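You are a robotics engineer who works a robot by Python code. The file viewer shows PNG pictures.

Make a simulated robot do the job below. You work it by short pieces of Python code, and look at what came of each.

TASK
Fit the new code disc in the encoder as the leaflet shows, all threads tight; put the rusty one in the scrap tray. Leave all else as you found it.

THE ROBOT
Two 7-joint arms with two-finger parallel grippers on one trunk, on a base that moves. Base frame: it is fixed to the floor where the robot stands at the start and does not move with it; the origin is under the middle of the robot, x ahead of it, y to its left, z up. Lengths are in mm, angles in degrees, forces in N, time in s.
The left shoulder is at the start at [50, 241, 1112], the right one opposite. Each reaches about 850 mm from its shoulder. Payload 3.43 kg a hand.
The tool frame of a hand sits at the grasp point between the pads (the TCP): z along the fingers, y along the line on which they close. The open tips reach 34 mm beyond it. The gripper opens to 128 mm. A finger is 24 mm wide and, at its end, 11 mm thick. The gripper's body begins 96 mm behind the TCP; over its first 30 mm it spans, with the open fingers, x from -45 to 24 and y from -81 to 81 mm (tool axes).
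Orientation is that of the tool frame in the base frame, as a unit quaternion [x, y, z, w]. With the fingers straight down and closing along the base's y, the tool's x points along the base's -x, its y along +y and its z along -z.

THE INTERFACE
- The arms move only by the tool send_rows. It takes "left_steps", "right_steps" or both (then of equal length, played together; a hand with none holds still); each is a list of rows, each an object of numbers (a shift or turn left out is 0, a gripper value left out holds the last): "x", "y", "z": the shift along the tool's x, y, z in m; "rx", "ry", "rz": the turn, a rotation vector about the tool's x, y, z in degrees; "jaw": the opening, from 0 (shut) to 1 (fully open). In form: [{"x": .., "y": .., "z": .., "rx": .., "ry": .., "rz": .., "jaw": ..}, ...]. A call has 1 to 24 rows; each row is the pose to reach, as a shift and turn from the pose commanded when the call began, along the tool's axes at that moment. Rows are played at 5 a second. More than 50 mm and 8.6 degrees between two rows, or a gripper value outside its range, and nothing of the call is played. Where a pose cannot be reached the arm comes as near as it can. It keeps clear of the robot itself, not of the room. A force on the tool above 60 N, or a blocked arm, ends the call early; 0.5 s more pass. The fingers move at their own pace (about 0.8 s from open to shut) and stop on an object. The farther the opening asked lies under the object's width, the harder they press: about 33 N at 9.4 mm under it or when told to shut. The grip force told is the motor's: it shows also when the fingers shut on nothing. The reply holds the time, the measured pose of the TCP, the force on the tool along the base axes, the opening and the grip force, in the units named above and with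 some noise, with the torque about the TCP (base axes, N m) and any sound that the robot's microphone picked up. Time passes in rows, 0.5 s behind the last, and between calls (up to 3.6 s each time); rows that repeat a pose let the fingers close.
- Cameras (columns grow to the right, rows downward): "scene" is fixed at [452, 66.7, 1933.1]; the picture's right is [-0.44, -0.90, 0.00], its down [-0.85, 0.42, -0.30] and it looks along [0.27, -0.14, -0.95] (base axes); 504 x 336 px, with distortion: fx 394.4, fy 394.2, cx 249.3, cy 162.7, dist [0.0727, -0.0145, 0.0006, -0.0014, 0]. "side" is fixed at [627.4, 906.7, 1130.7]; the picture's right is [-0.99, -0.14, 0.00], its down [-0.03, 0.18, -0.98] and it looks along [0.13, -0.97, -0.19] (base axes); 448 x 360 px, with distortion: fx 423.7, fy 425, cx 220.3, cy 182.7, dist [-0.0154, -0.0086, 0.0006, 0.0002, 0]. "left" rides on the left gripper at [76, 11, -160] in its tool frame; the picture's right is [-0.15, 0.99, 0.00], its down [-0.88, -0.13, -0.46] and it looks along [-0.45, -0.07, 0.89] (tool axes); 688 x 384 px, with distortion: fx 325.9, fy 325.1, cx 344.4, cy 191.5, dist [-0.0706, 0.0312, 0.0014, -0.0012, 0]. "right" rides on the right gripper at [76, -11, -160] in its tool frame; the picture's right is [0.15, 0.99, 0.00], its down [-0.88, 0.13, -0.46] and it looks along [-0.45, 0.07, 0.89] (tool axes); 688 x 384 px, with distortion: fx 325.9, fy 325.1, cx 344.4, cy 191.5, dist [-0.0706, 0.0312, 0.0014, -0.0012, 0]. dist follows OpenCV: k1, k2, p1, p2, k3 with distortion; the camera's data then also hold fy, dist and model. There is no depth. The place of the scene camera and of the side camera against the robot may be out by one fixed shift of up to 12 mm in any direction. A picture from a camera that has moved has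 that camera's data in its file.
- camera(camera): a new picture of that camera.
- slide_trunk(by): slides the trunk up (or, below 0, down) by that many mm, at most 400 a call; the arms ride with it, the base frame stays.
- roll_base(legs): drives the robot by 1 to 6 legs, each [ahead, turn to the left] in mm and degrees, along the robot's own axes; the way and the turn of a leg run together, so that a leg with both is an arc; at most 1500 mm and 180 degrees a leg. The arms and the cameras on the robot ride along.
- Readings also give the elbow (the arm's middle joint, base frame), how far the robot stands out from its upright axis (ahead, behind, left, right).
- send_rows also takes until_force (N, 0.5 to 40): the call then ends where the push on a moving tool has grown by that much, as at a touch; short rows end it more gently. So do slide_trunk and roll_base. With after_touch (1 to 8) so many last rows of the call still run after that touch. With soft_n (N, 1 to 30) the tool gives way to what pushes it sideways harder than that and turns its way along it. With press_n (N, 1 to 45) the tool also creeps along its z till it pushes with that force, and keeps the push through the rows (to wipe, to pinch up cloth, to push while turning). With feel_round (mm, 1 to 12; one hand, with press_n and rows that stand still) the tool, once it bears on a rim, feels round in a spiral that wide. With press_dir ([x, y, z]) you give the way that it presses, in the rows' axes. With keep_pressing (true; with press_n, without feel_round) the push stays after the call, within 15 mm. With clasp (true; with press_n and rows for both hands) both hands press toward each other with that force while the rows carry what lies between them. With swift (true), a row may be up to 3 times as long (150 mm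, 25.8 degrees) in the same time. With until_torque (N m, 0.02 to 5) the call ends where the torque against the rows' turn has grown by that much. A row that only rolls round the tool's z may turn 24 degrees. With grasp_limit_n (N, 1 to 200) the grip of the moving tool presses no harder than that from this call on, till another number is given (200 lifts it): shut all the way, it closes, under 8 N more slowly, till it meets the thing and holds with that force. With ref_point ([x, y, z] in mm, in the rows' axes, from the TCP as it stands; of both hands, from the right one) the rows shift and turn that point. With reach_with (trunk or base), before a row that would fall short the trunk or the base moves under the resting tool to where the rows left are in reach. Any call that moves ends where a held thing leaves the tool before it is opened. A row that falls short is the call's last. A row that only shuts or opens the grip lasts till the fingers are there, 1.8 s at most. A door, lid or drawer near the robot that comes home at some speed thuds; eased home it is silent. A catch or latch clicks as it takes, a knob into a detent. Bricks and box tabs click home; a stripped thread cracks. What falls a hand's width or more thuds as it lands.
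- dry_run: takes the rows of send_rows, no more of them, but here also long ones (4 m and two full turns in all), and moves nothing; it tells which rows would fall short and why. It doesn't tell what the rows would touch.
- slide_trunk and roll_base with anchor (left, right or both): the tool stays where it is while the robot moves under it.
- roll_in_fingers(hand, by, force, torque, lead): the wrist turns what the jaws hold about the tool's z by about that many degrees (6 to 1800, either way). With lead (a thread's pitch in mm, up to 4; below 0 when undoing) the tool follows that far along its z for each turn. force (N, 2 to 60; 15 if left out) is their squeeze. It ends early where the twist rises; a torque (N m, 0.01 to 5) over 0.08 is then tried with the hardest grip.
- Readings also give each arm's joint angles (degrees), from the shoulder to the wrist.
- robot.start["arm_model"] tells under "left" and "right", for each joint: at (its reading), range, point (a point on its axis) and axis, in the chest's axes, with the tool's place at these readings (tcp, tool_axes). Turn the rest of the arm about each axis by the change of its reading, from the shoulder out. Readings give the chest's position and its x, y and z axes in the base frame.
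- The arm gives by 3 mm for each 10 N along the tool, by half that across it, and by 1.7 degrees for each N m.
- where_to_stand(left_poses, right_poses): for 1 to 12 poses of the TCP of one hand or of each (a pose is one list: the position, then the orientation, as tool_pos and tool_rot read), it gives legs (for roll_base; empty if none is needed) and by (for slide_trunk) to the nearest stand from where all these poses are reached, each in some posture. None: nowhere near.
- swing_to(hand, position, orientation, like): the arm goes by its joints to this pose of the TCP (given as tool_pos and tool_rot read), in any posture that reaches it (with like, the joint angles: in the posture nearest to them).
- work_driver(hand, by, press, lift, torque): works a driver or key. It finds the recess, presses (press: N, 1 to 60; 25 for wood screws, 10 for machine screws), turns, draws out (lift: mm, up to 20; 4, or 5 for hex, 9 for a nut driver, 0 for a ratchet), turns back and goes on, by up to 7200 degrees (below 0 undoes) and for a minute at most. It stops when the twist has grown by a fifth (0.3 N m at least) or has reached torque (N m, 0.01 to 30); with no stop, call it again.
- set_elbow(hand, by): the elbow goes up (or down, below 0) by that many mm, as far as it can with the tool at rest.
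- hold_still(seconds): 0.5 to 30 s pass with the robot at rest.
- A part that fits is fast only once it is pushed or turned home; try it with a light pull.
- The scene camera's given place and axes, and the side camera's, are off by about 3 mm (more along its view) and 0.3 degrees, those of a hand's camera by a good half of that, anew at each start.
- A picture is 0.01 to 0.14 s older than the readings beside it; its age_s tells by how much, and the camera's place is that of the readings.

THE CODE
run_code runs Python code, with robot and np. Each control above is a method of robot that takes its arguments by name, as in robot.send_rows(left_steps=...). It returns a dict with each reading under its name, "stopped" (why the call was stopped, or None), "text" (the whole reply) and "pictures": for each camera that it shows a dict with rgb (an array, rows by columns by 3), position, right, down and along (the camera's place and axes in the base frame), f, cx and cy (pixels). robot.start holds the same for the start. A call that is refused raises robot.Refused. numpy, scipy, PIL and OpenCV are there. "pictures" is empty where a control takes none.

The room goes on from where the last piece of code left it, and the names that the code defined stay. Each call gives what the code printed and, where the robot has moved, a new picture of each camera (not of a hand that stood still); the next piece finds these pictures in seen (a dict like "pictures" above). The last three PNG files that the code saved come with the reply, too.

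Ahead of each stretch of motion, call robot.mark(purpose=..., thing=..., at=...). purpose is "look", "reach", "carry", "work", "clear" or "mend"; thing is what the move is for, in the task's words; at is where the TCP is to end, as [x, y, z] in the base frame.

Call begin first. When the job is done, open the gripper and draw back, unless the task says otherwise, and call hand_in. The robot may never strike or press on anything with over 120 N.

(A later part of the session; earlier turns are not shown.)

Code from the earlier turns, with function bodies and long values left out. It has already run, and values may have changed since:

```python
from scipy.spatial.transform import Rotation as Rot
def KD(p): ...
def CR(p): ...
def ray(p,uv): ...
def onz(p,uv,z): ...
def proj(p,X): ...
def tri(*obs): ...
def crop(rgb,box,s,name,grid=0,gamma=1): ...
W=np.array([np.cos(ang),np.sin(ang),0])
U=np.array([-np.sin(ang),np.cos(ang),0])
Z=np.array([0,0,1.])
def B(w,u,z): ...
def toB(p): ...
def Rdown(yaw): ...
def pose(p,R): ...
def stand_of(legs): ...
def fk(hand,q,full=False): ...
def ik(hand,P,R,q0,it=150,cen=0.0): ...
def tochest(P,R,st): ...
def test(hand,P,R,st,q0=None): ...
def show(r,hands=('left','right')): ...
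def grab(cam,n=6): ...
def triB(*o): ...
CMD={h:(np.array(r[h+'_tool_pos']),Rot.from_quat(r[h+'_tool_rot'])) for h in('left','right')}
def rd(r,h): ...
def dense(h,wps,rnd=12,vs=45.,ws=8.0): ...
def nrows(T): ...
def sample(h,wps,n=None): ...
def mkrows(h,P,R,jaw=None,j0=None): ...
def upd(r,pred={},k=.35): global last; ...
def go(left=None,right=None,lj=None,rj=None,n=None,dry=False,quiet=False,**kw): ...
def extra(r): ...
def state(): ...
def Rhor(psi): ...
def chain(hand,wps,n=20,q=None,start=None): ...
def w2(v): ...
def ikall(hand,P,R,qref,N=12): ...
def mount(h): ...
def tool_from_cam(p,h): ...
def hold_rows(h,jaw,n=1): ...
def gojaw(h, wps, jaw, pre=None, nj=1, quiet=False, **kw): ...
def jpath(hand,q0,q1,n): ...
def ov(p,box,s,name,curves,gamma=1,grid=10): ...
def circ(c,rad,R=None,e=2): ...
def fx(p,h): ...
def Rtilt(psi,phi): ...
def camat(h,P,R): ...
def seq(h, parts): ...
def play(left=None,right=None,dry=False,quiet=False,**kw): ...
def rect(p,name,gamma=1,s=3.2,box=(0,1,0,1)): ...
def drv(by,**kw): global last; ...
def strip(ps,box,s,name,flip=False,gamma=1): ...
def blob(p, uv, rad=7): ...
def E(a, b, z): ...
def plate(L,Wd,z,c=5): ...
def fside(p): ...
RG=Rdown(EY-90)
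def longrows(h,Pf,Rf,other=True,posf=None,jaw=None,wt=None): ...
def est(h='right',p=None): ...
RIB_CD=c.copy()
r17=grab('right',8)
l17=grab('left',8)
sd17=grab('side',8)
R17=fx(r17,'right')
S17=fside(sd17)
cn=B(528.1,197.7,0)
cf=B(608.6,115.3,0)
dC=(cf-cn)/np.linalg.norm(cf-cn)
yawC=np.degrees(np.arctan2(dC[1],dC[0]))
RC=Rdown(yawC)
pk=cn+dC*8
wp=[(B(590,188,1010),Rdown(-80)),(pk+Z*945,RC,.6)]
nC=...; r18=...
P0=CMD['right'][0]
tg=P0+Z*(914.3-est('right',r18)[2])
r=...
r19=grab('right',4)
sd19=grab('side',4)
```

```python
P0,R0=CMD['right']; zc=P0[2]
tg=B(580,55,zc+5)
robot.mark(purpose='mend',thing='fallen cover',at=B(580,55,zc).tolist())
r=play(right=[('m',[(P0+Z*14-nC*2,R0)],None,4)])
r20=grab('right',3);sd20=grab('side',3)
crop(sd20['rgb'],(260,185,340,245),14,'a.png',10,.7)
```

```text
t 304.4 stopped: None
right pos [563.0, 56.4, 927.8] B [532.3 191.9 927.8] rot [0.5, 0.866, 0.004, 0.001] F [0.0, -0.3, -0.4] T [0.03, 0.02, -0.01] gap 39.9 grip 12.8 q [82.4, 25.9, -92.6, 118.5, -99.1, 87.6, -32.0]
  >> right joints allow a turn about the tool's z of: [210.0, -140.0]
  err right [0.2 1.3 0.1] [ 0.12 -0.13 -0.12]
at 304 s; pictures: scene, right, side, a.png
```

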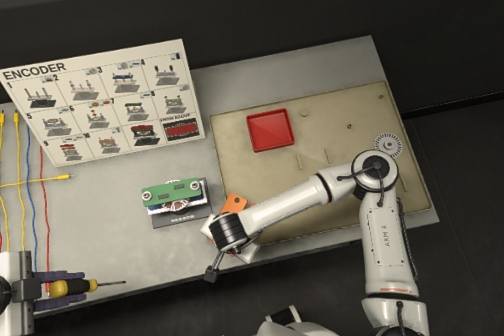

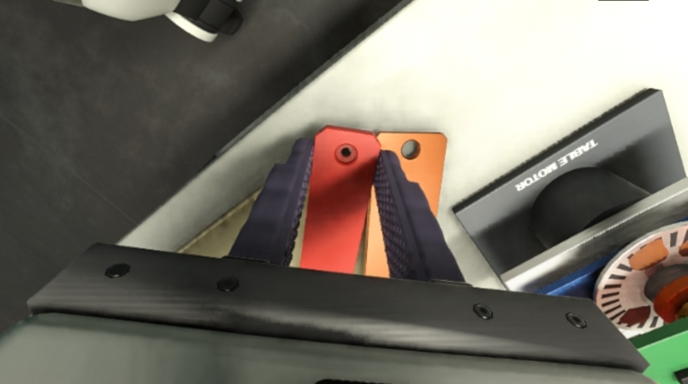

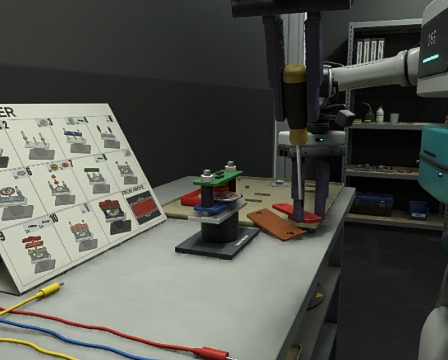

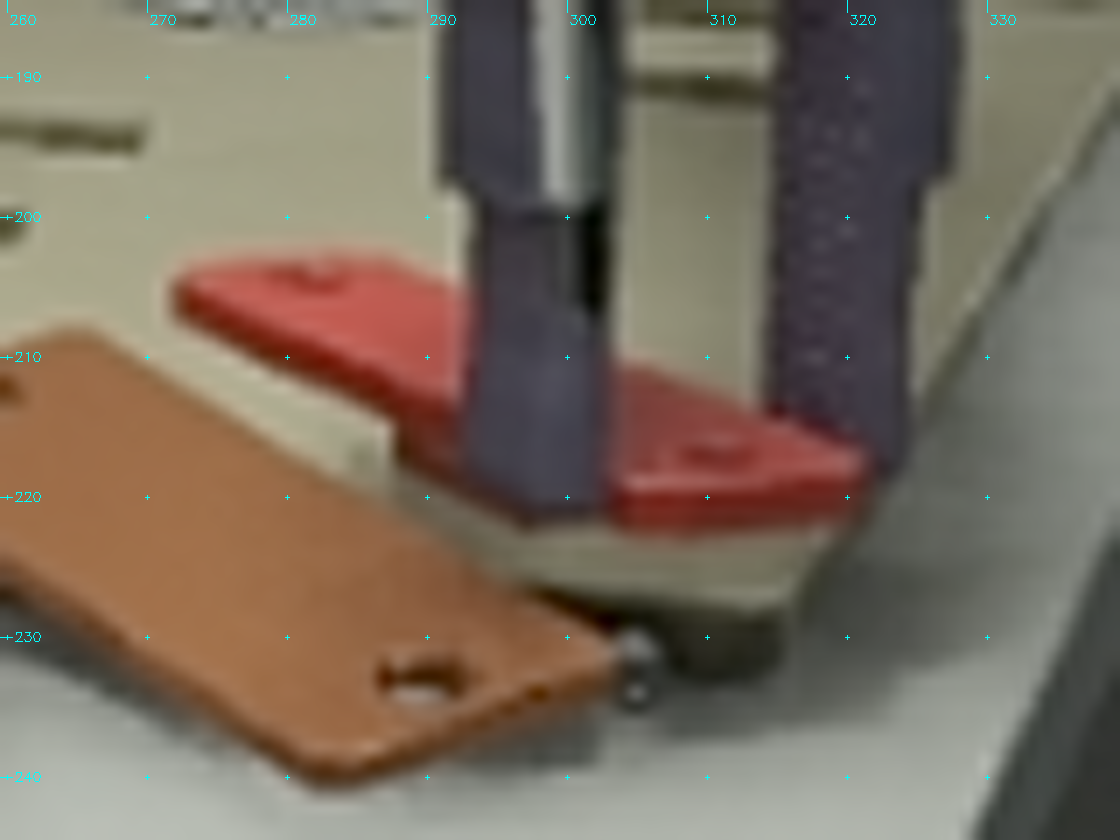

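```python
RB=Rdown(-104.1)
r=play(right=[('m',[(B(545,140,zc+14),Rdown(-80),.4),(B(580,60,zc+10),RB,.4),(B(580,58,zc+3),RB,.15),(B(580,58,zc-0.5),RB,.08)])])
sd21=grab('side',3)
crop(sd21['rgb'],(260,185,340,245),14,'a.png',10,.7)
```

```text
t 308.0 stopped: None
right pos [577.0, -85.3, 914.0] B [580.4  57.8 914. ] rot [0.789, 0.615, -0.001, -0.001] F [0.0, 0.0, 1.0] T [0.04, -0.02, -0.01] gap 39.9 grip 12.1 q [80.2, 52.0, -91.9, 122.8, -100.2, 85.2, -9.5]
  >> right joints allow a turn about the tool's z of: [180.0, -160.0]
  err right [ 0.4 -0.2  0.8] [ 0.02  0.16 -0.03]
at 308 s; pictures: scene, right, side, a.png
```

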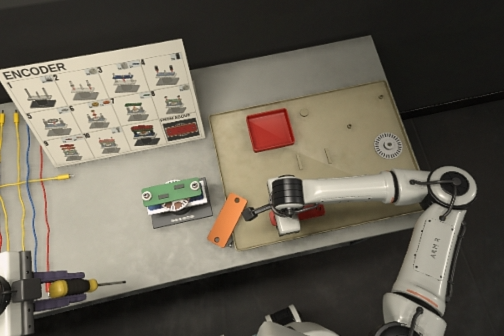

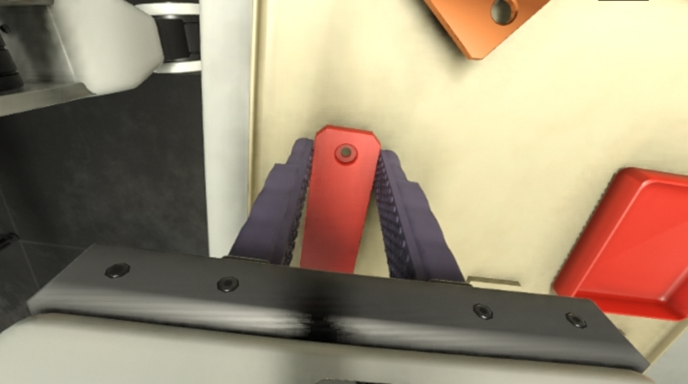

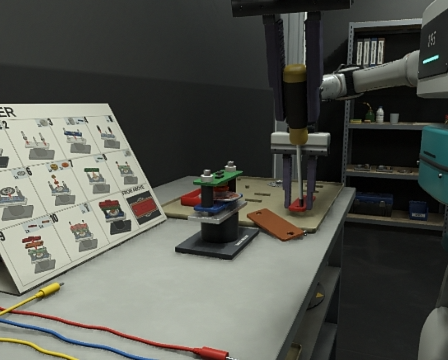

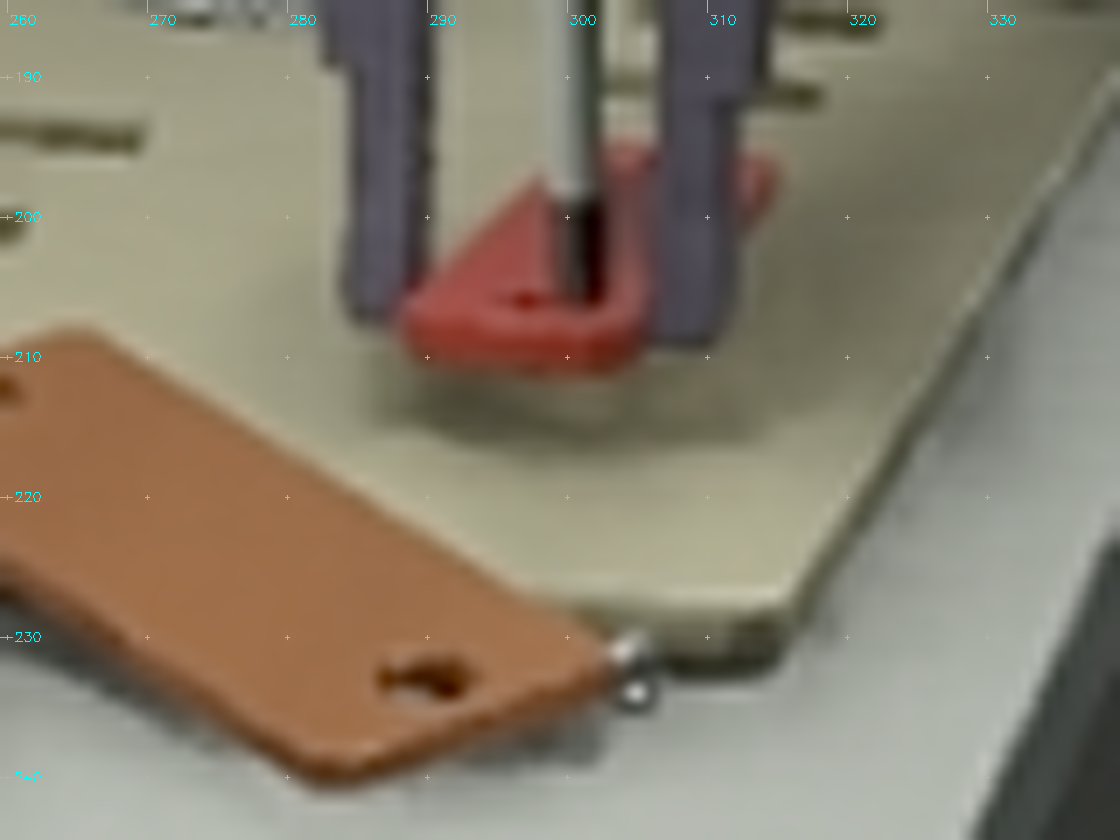

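```python
gn=B(560.1,228.8,0); gf=B(648.6,156.1,0); dG=(gf-gn)/np.linalg.norm(gf-gn); nG=np.cross(Z,dG); yawG=np.degrees(np.arctan2(dG[1],dG[0])); print(yawG)
RGk=Rdown(yawG); pk=gn+dG*82
COVER_AT=(CMD['right'][0].copy(),RB)
P0=CMD['right'][0]
robot.mark(purpose='mend',thing='fallen gasket',at=(pk+Z*904).tolist())
r=play(right=[('j',58),('m',[(P0+Z*35,RB,.5),(pk+Z*958-U*25,Rdown(-65),.8),(pk+Z*950,RGk,.5)],68)])
r22=grab('right',6);sd22=grab('side',6);l22=grab('left',4)
ov(fx(r22,'right'),(230,0,470,280),4,'a.png',[circ(B(560.1,228.8,873.2),6.5),circ(B(648.6,156.1,888),6.5),circ(B(536,197,867),5)])
crop(sd22['rgb'],(200,100,340,250),7,'b.png',10,.7)
print(toB(tool_from_cam(r22,'right')[0]))
```

```text
-53.50204125140511
t 311.2 stopped: None
right pos [648.0, 18.7, 950.5] B [623.9 176.  950.5] rot [0.447, 0.894, 0.0, 0.003] F [-0.2, 0.2, -0.4] T [-0.03, -0.01, 0.02] gap 68.0 grip 0.0 q [85.0, 28.4, -89.8, 103.5, -95.1, 88.9, -56.5]
  >> right joints allow a turn about the tool's z of: [230.0, -110.0]
  err right [ 0.5 -0.8  0.5] [-0.15 -0.31  0.37]
[622.43834993 176.32516484 949.52655094]
at 311 s; pictures: scene, right, side, a.png, b.png
```

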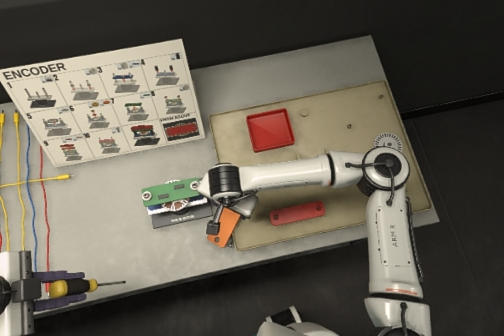

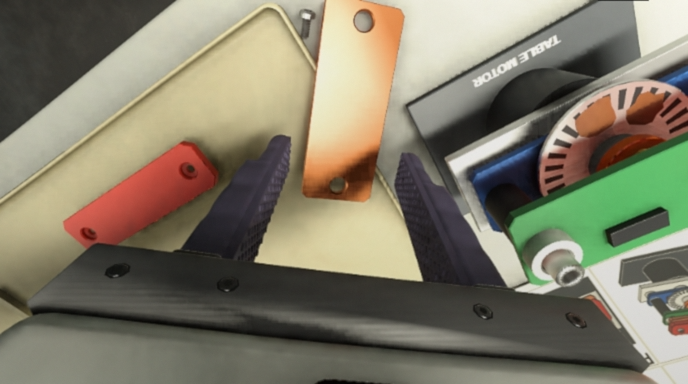

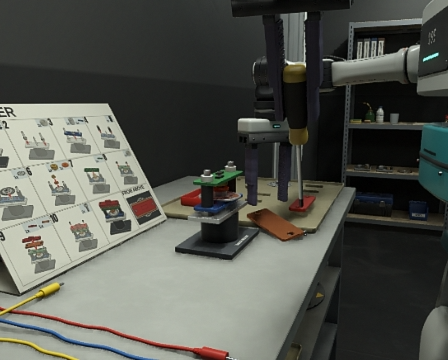

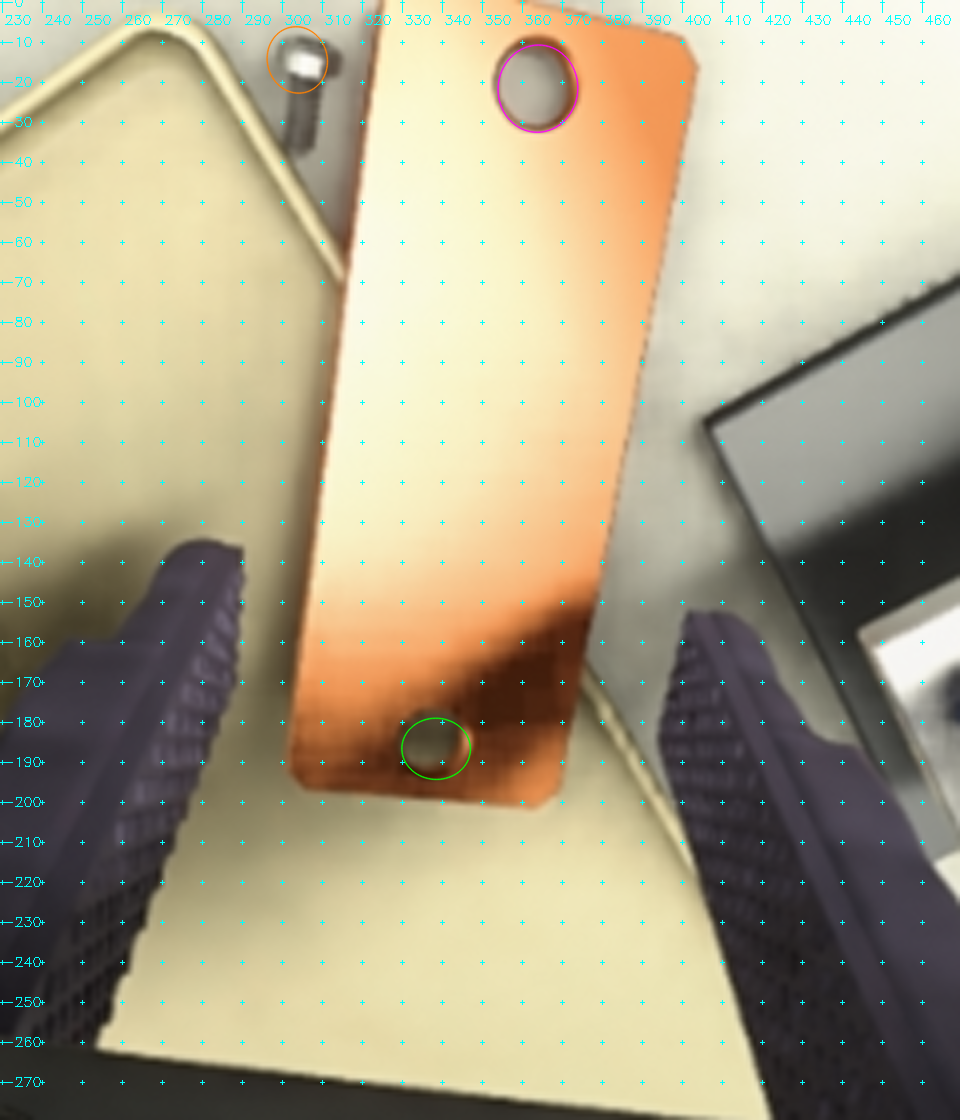

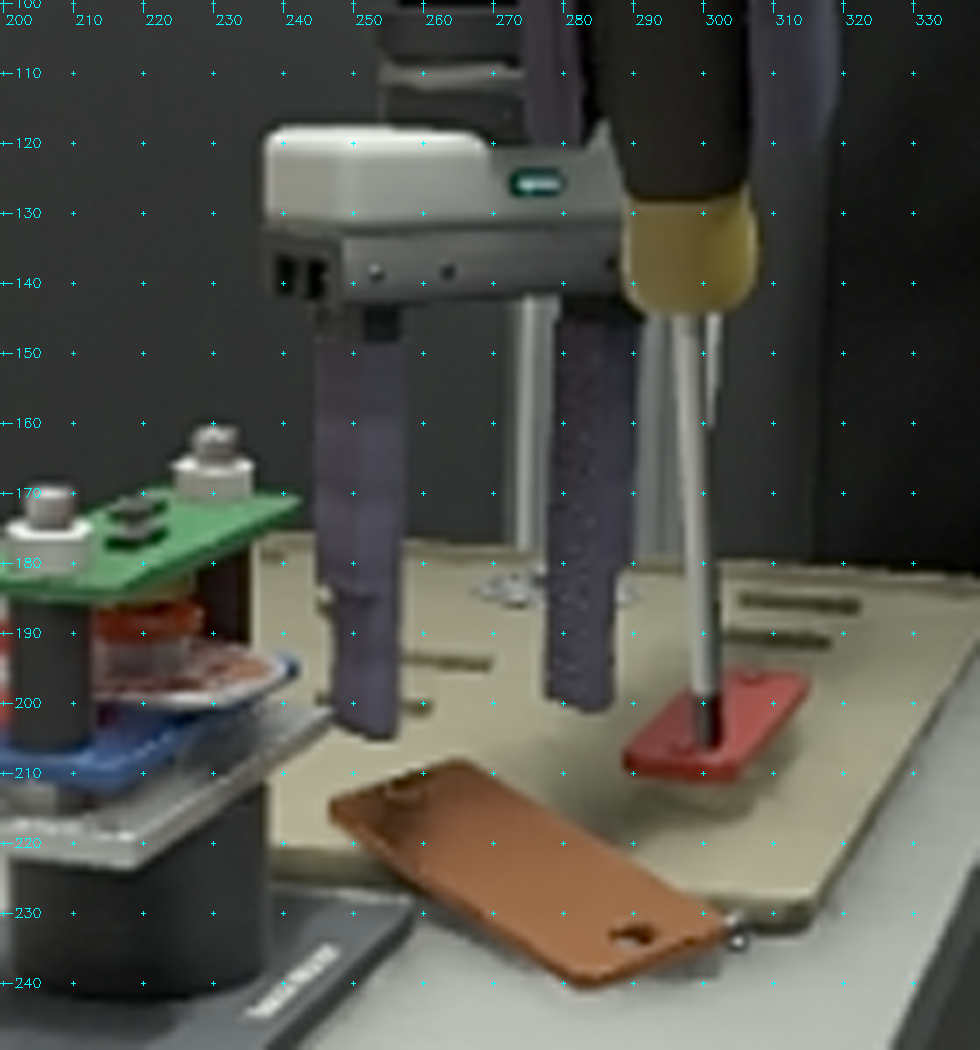

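```python
P0=CMD['right'][0]; tg=P0+(pk+Z*904.3-est('right',r22))
r=play(right=[('m',[(tg,RGk)],64,9)],until_force=3)
if not r['stopped']:
    r=play(right=[('j',0)],grasp_limit_n=15)
r23=grab('right',4);sd23=grab('side',4)
crop(sd23['rgb'],(235,185,320,245),14,'a.png',10,.7)
```

```text
t 313.6 stopped: None
right pos [647.3, 19.9, 902.6] B [623.  177.  902.6] rot [0.448, 0.894, 0.0, 0.002] F [0.0, -0.2, 0.1] T [0.01, 0.0, 0.0] gap 63.9 grip 0.1 q [80.5, 27.6, -92.9, 101.7, -100.0, 84.6, -56.8]
  >> right joints allow a turn about the tool's z of: [230.0, -110.0]
  err right [-1.  -0.1 -1.9] [-0.1  -0.2   0.27]
t 314.8 stopped: None
right pos [648.4, 20.7, 902.0] B [623.8 178.  902. ] rot [0.448, 0.894, 0.001, -0.002] F [0.8, -0.1, -0.3] T [0.01, 0.01, -0.01] gap 53.7 grip 12.7 q [80.4, 27.6, -92.7, 101.2, -99.5, 84.6, -57.4]
  >> right joints allow a turn about the tool's z of: [230.0, -110.0]
  err right [ 0.3  1.  -1.8] [0.24 0.22 0.18]
at 315 s; pictures: scene, right, side, a.png
```

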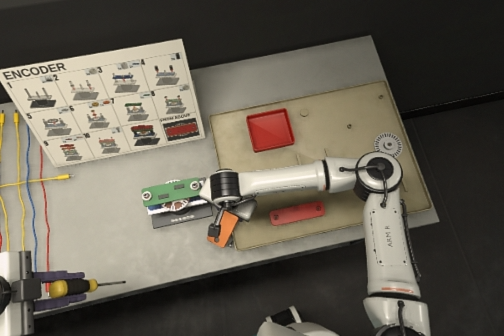

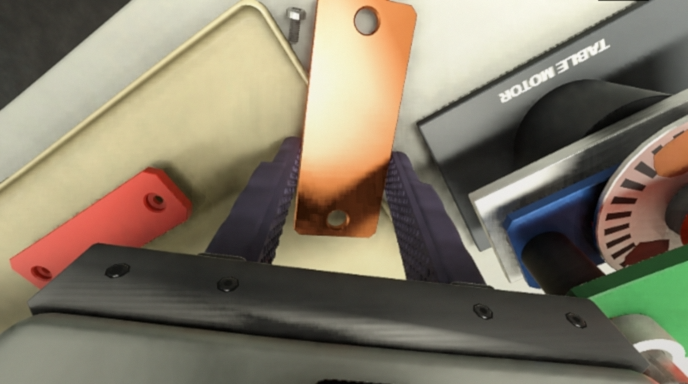

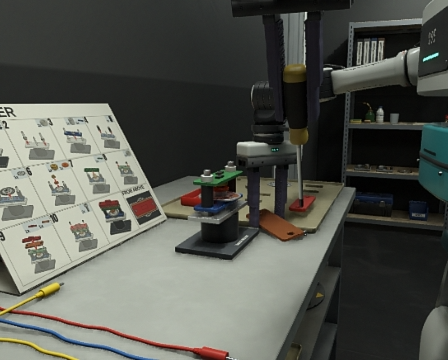

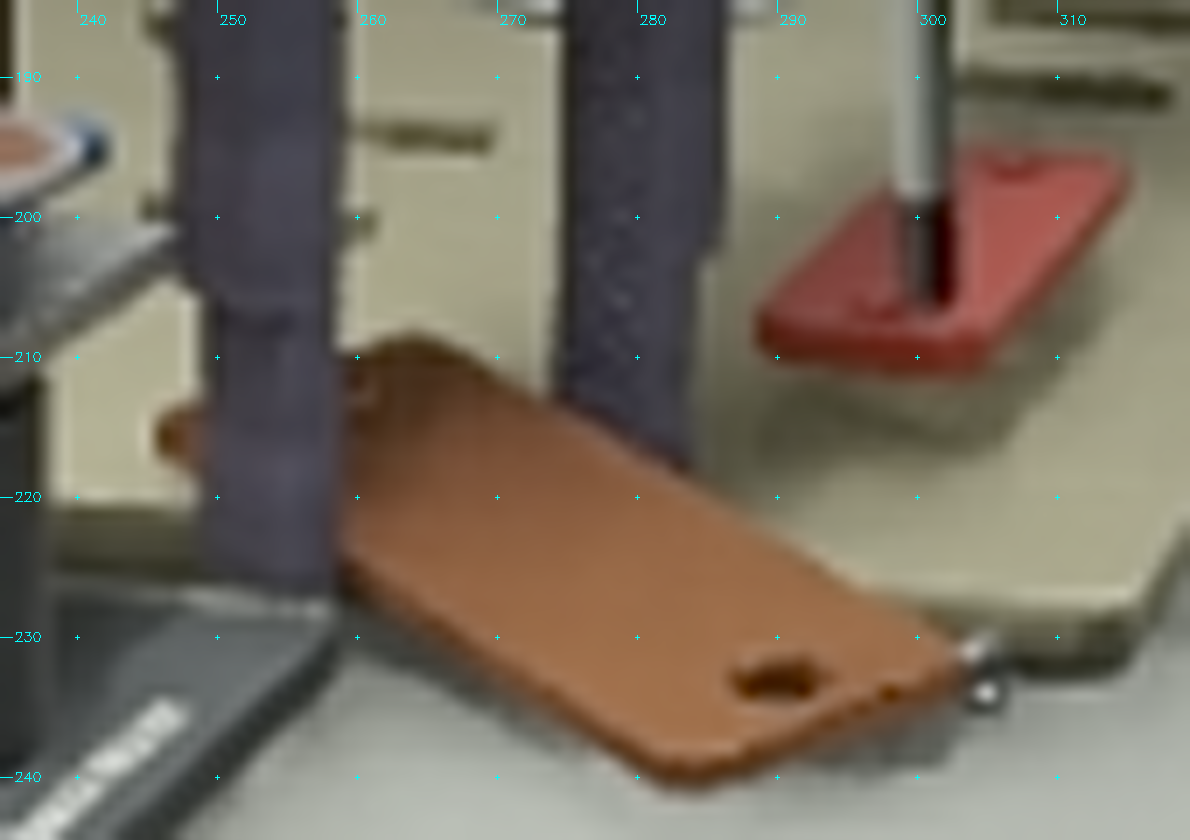

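```python
P0,R0=CMD['right']
RGp=RB*Rot.from_euler('y',7.3,degrees=True)
# gasket in tool frame: near end (+x) is lower (larger z)
v=RGp.apply([np.cos(np.radians(7.3)),0,np.sin(np.radians(7.3))]); print('long axis',toB(v))
tg=RIB_CD*[1,1,0]+Z*912-RGp.apply([24,0,22])*[1,1,0]
wp=[(P0+Z*20-nG*2,R0,.25),(P0+Z*50-U*30-W*5,Rdown(-60),.45),(B(605,-60,955),RB,.6),(tg+Z*28+U*30,RGp,.6),(tg,RGp,.3)]
print(dense('right',wp)[0])
robot.mark(purpose='mend',thing='fallen gasket',at=(tg-Z*8).tolist())
r=play(right=[('m',wp,None,24)])
r24=grab('right',4);sd24=grab('side',6);sc24=grab('scene',8);l24=grab('left',4)
crop(sd24['rgb'],(235,165,335,245),12,'a.png',10,.7)
crop(sc24['rgb'],(180,170,300,270),10,'b.png',10)
```

```text
long axis [-4.43617044e-17  1.00000000e+00 -6.94364080e-18]
[ 0.          1.78664455  3.83681815 13.02431815 20.36725327 23.40699912]
t 319.2 stopped: stopped in row 20 (right hand): the held thing left the tool; the commanded pose is now the measured one
right pos [532.4, -344.5, 945.9] B [ 600.3 -204.4  945.9] rot [0.789, 0.613, 0.035, -0.029] F [0.1, 1.3, 0.1] T [0.02, 0.03, -0.02] gap 41.9 grip 0.1 q [76.9, 93.5, -84.0, 111.2, -87.1, 80.8, -63.4]
  >> right joints allow a turn about the tool's z of: [230.0, -100.0]
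  >> stopped in row 20 (right hand): the held thing left the tool; the commanded pose is now the measured one
  err right [-1.9 83.3 33.9] [-1.99  0.67 -0.2 ]
at 321 s; pictures: scene, right, side, a.png, b.png
```

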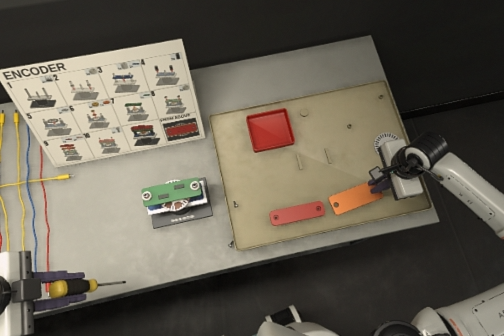

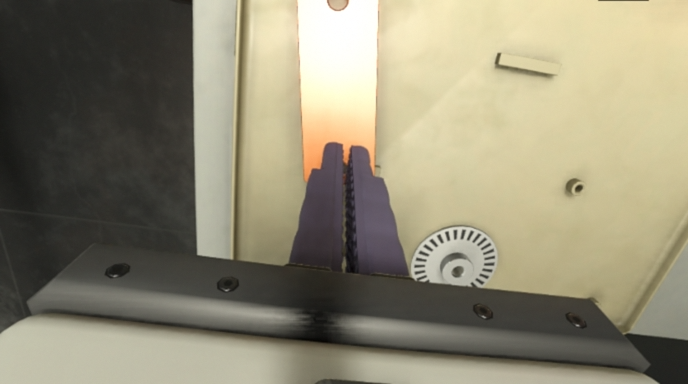

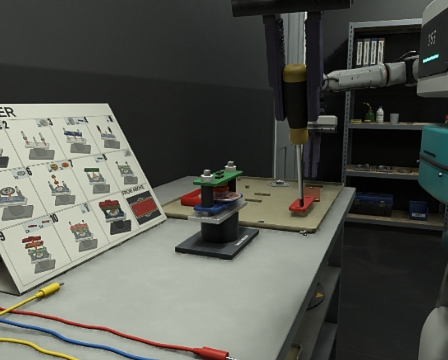

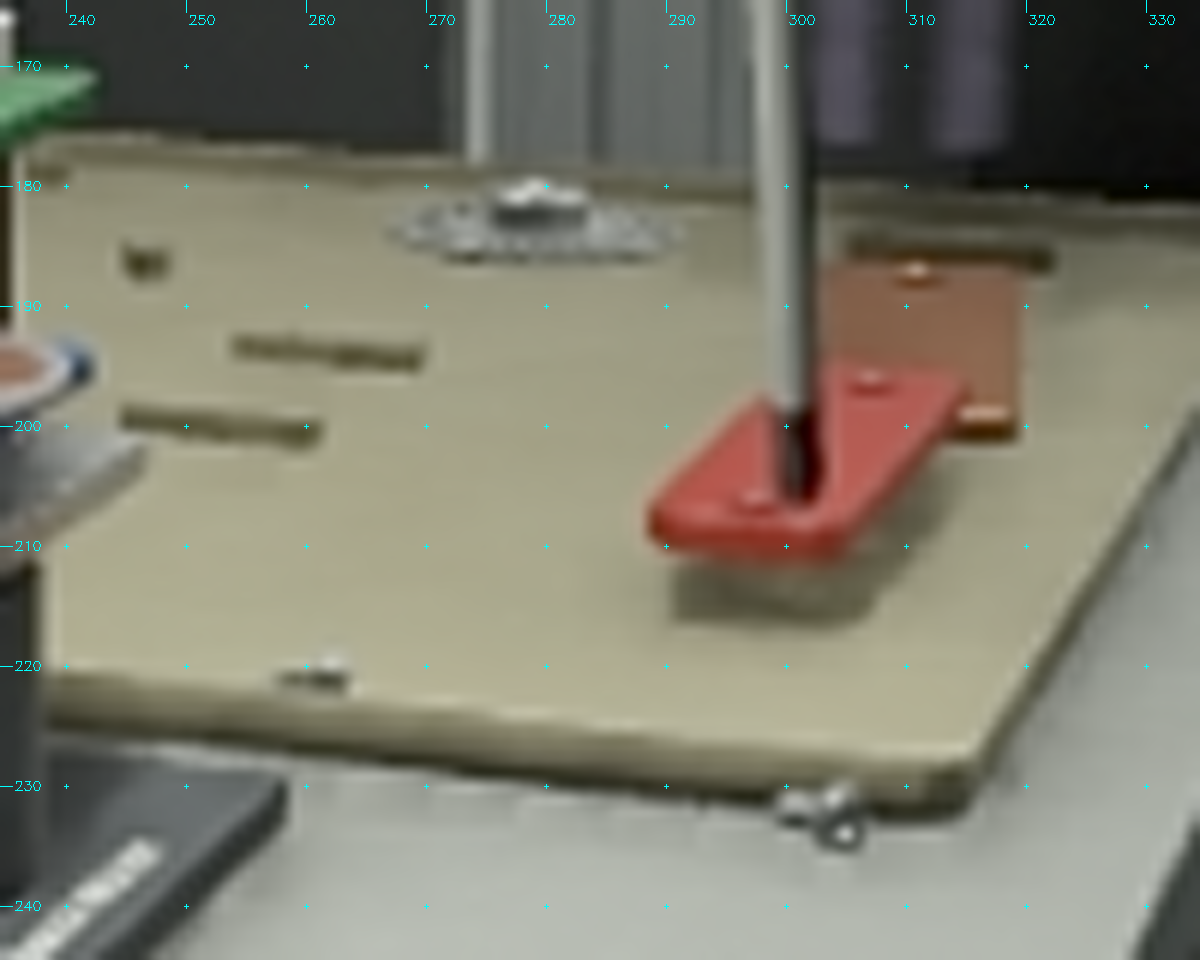

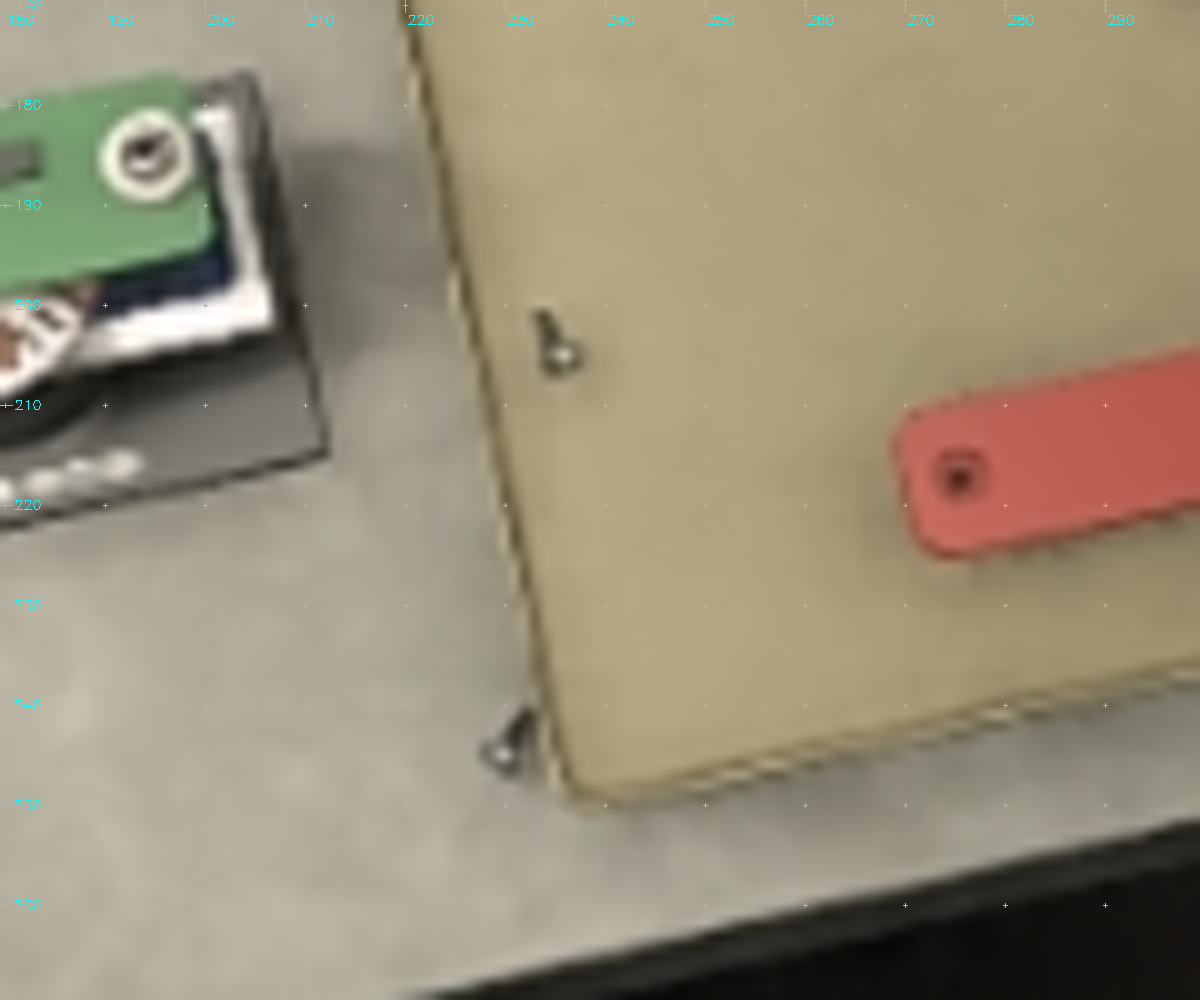

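```python
robot.mark(purpose='reach',thing='right spacer',at=E(-58,0,1028).tolist())
wp=[(B(630,0,1050),RG),(E(-75,0,1066),RG),(E(-58,0,1056),RG,.5)]
r=play(right=[('m',wp,36)],grasp_limit_n=8)
r25=grab('right',6);sd25=grab('side',6)
ov(fx(r25,'right'),(290,0,410,200),6,'a.png',[circ(E(-58,0,1003.3),10.5),circ(E(-58,0,1014),5),circ(E(58,0,1003.3),10.5),circ(E(58,0,1014),5),plate(143,44,993)])
print(toB(tool_from_cam(r25,'right')[0]))
crop(sd25['rgb'],(190,130,260,200),14,'b.png',10,.7)
```

```text
t 324.0 stopped: None
right pos [720.0, 77.9, 1056.9] B [ 679.3  251.  1056.9] rot [0.788, 0.615, 0.001, -0.001] F [-0.4, 0.7, 0.2] T [0.01, -0.02, -0.01] gap 36.0 grip 0.1 q [93.7, 11.6, -81.2, 77.0, -88.5, 100.0, -14.9]
  >> right joints allow a turn about the tool's z of: [190.0, -150.0]
  err right [-1.   1.9  0.9] [ 0.16 -0.02  0.24]
[ 678.71472349  249.70520485 1056.57566515]
at 324 s; pictures: scene, right, side, a.png, b.png
```

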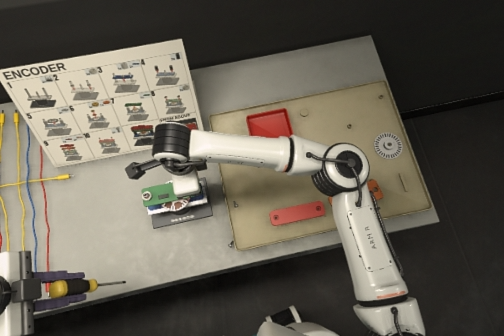

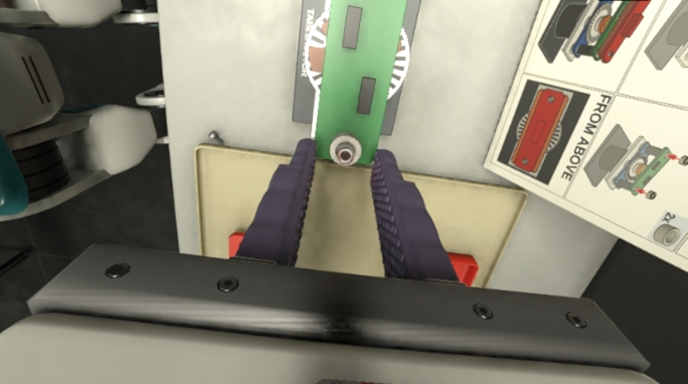

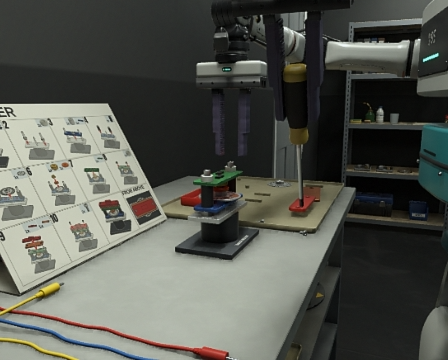

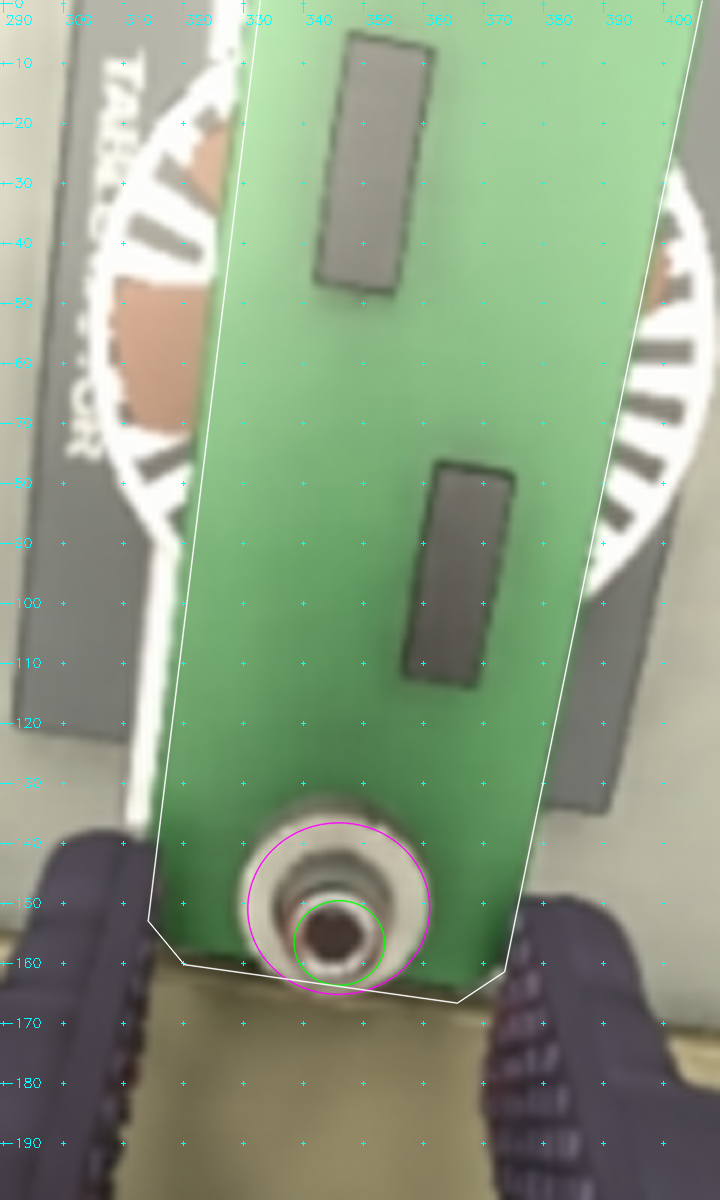

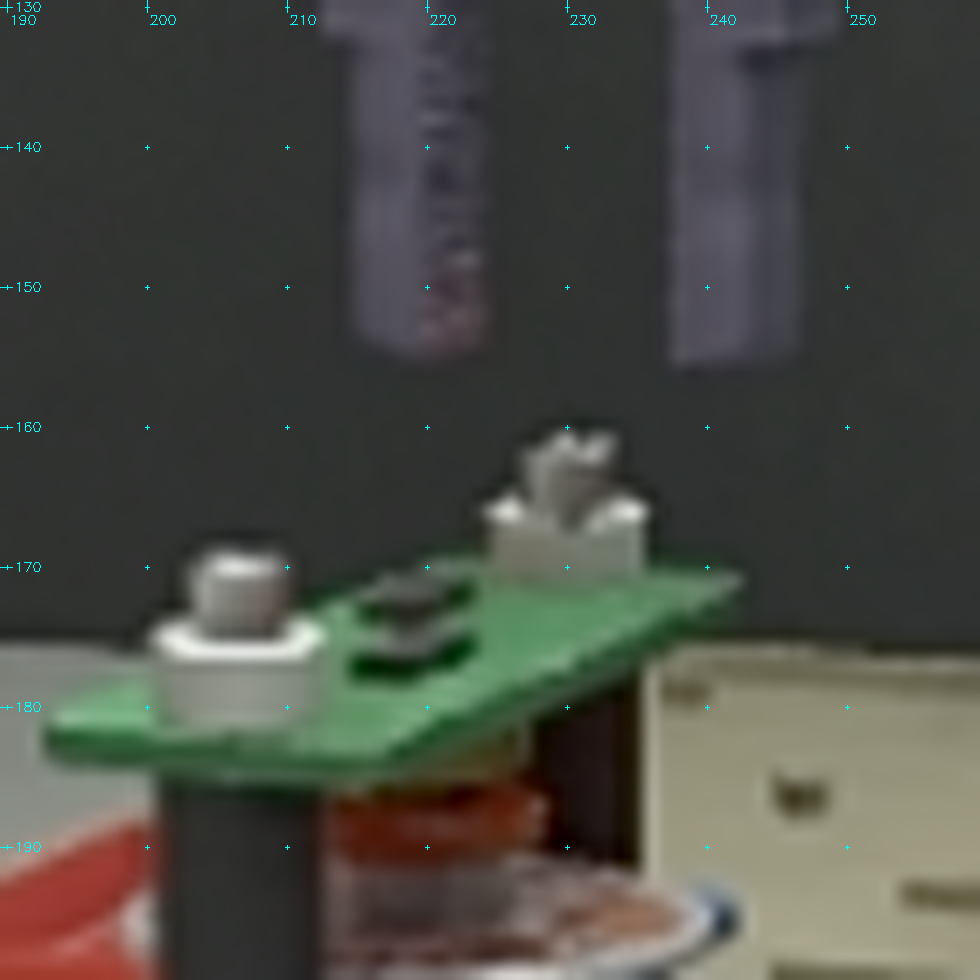

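```python
def toolcam(h='right'):
    return fx(camat(h,np.zeros(3),Rot.identity()),h)
TC=toolcam()
def tf(uv,zt): return onz(TC,uv,zt)
print(tf((344.7,155.2),1056.7-1014),tf((345,150),1056.7-1003.3))
def shift_tool(v,h='right'): return CMD[h][0]+CMD[h][1].apply(v)
def touch_grip(tg,R,pre,n,back=0.8,f=2.5,limit=8):
    rows,end=seq('right',[('m',[(tg,R)],pre,n)])
    a=dict(rows[-1]); a['z']-=back/1000; b=dict(a); b['jaw']=0.
    r=robot.send_rows(right_steps=rows+[a],until_force=f,after_touch=1,grasp_limit_n=limit)
    upd(r,{'right':(end[0]+Z*back,R)}); show(r,('right',)); extra(r); return r
v=tf((344.7,155.2),1056.7-1014)
tg=shift_tool([v[0],v[1],0])*[1,1,0]+Z*(CMD['right'][0][2]-1056.7+1023.5)
r=touch_grip(tg,RG,30,8)
```

```text
[ 0.1097629   0.53858068 42.7       ] [-0.08294275  0.78702045 53.4       ]
t 325.9 stopped: None
right pos [721.3, 76.2, 1026.7] B [ 681.   249.6 1026.7] rot [0.788, 0.615, 0.001, -0.001] F [0.4, -0.7, 1.7] T [-0.02, 0.0, -0.01] gap 29.9 grip 0.3 q [90.8, 12.3, -82.9, 78.3, -90.7, 97.1, -14.8]
  >> right joints allow a turn about the tool's z of: [180.0, -150.0]
at 326 s; pictures: scene, right, side
```

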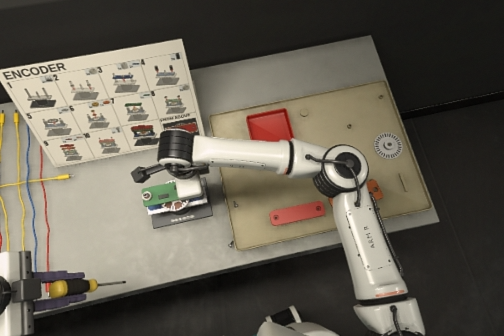

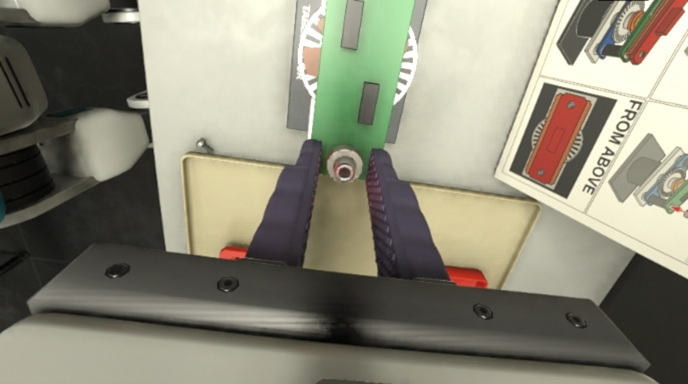

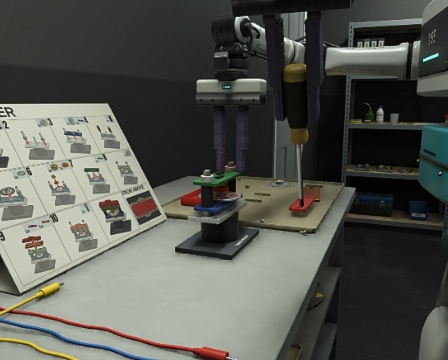

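```python
P0=CMD['right'][0]
r=play(right=[('m',[(P0+Z*2.6,RG)]),('j',0)],grasp_limit_n=8)
r26=grab('right',4)
SPZ=CMD['right'][0][2]
robot.mark(purpose='carry',thing='right spacer',at=B(700,115,902).tolist())
P0=CMD['right'][0]
r=play(right=[('m',[(P0+Z*32,RG)],None,6)],until_force=5)
r27=grab('right',4)
strip([r26,r27],(310,130,380,200),9,'a.png')
```

```text
t 327.4 stopped: None
right pos [719.5, 76.9, 1025.5] B [ 679.1  249.9 1025.5] rot [0.789, 0.614, 0.002, -0.001] F [0.1, -0.2, -0.1] T [-0.02, -0.01, 0.06] gap 21.1 grip 8.9 q [91.0, 12.2, -82.9, 78.3, -90.6, 97.2, -14.6]
  >> right joints allow a turn about the tool's z of: [180.0, -150.0]
  err right [-1.6  0.1 -2. ] [ 0.23 -0.11  0.08]
t 329.2 stopped: None
right pos [720.0, 76.4, 1058.6] B [ 679.7  249.5 1058.6] rot [0.789, 0.614, 0.002, -0.001] F [0.2, -0.2, -0.2] T [0.01, 0.02, 0.03] gap 21.1 grip 7.7 q [93.9, 11.6, -81.2, 77.1, -88.4, 100.1, -14.8]
  >> right joints allow a turn about the tool's z of: [190.0, -150.0]
  err right [-0.4 -0.3 -0.2] [ 0.23 -0.11  0.08]
at 329 s; pictures: scene, right, side, a.png
```

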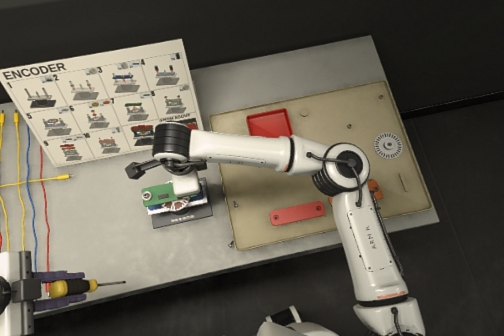

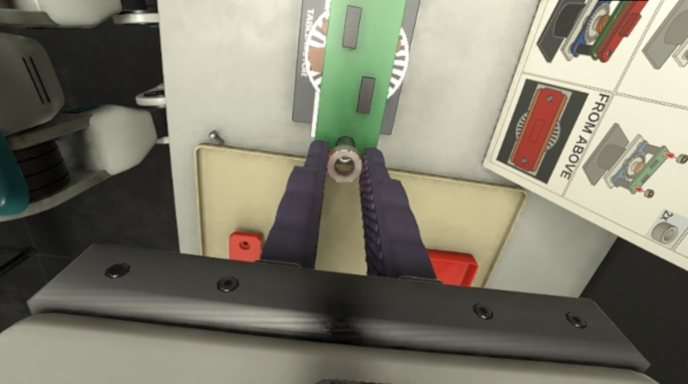

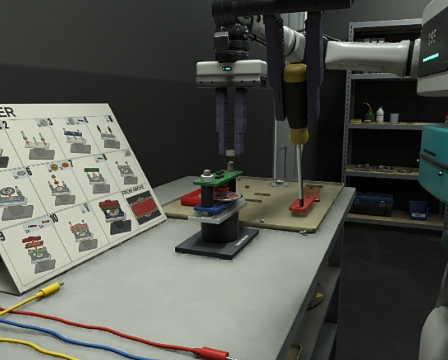

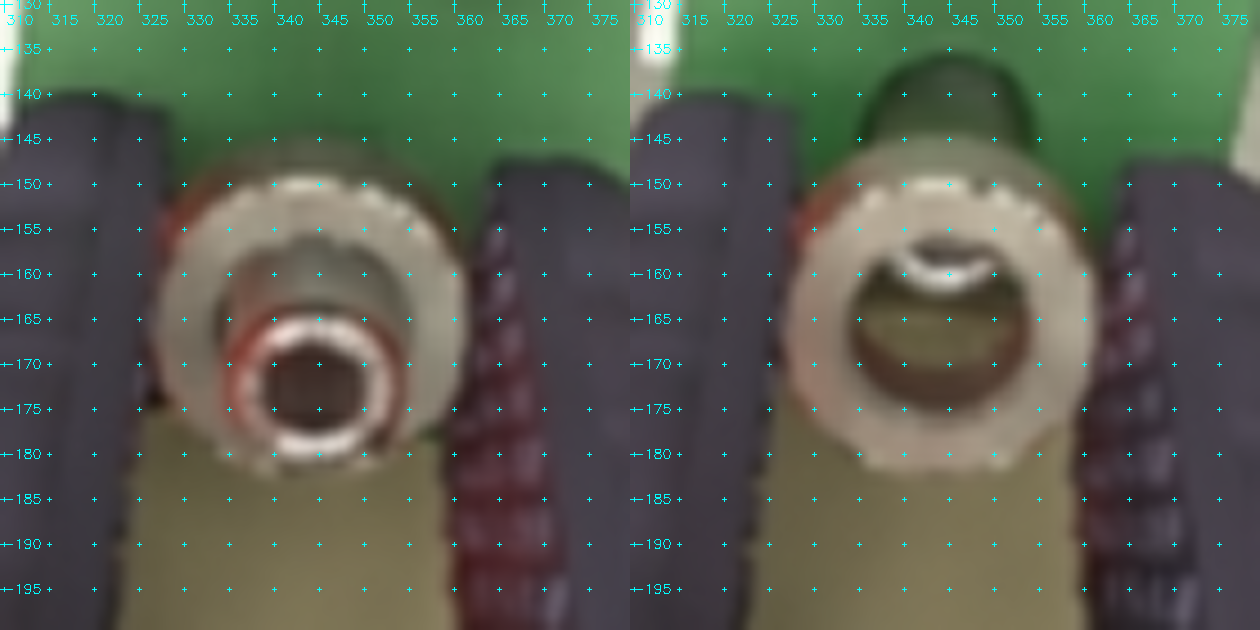

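```python
SP1=B(705,115,0)
r=play(right=[('m',[(B(695,160,1058),RG,.9),(SP1+Z*1010,RG,.9),(SP1+Z*930,RG,.9),(SP1+Z*909,RG,.5)])])
r=play(right=[('m',[(SP1+Z*895,RG)],None,7)],until_force=2.5)
r28=grab('right',3)
```

```text
t 331.2 stopped: None
right pos [709.5, -59.8, 910.0] B [702.7 114.8 910. ] rot [0.791, 0.611, -0.001, 0.001] F [0.5, -0.2, 0.4] T [-0.03, 0.0, 0.05] gap 21.1 grip 7.9 q [78.8, 33.4, -86.9, 89.4, -99.4, 87.1, -24.2]
  >> right joints allow a turn about the tool's z of: [200.0, -140.0]
  err right [-2.3 -0.2  1. ] [-0.16  0.02 -0.33]
t 333.1 stopped: stopped in row 7 (right hand): the force on the tool changed by as much as was asked; the commanded pose now lies on the row's line, as far along as the tool got
right pos [712.6, -61.3, 898.0] B [706.1 114.1 898. ] rot [0.789, 0.615, -0.002, 0.001] F [-0.7, 0.5, 0.6] T [0.0, 0.01, 0.0] gap 21.1 grip 9.0 q [77.8, 33.4, -87.3, 88.7, -100.2, 85.9, -25.2]
  >> right joints allow a turn about the tool's z of: [200.0, -140.0]
  >> stopped in row 7 (right hand): the force on the tool changed by as much as was asked; the commanded pose now lies on the row's line, as far along as the tool got
  err right [ 1.1 -0.9  3. ] [-0.23  0.11  0.17]
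at 333 s; pictures: scene, right, side
```

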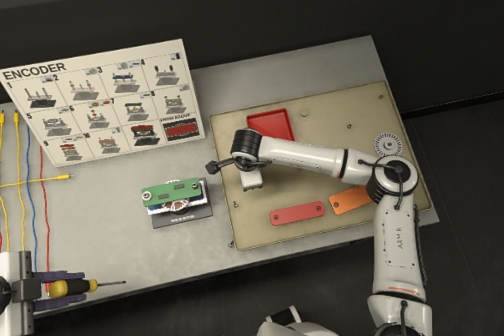

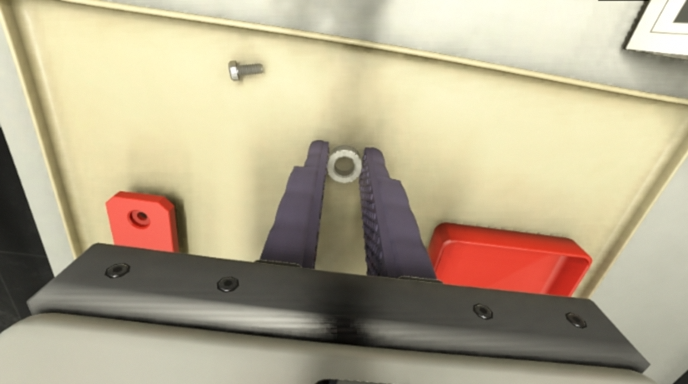

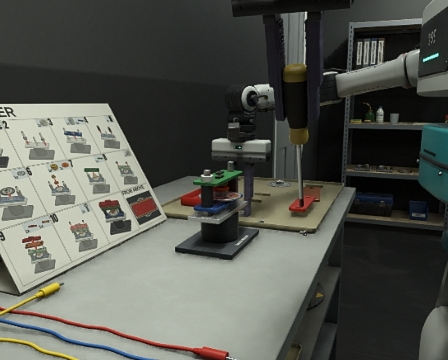

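```python
print(toB(tool_from_cam(r28,'right')[0]))
SP1_AT=est('right',r28)
P0=CMD['right'][0]
robot.mark(purpose='reach',thing='left spacer',at=E(58,0,1028).tolist())
r=play(right=[('j',33),('m',[(P0+Z*30,RG,.6),(B(700,140,1030),RG),(B(688,215,1068),RG),(E(40,0,1066),RG),(E(58.7,-0.3,1055),RG,.4)],31)])
r29=grab('right',6)
crop(r29['rgb'],(310,120,380,190),12,'a.png',5)
print(toB(tool_from_cam(r29,'right')[0]))
```

```text
[704.43364181 114.68725225 898.19125161]
t 336.2 stopped: None
right pos [747.9, 189.8, 1055.1] B [ 679.1  366.3 1055.1] rot [0.79, 0.613, 0.001, 0.0] F [-0.2, 0.5, 0.8] T [0.01, -0.01, 0.02] gap 33.4 grip 0.1 q [95.3, -12.4, -82.0, 47.3, -90.9, 98.5, -20.5]
  >> right joints allow a turn about the tool's z of: [190.0, -150.0]
  err right [-1.3  0.5  0.1] [ 0.07 -0.09 -0.08]
[ 676.71055436  366.57113713 1056.03986952]
at 336 s; pictures: scene, right, side, a.png
```

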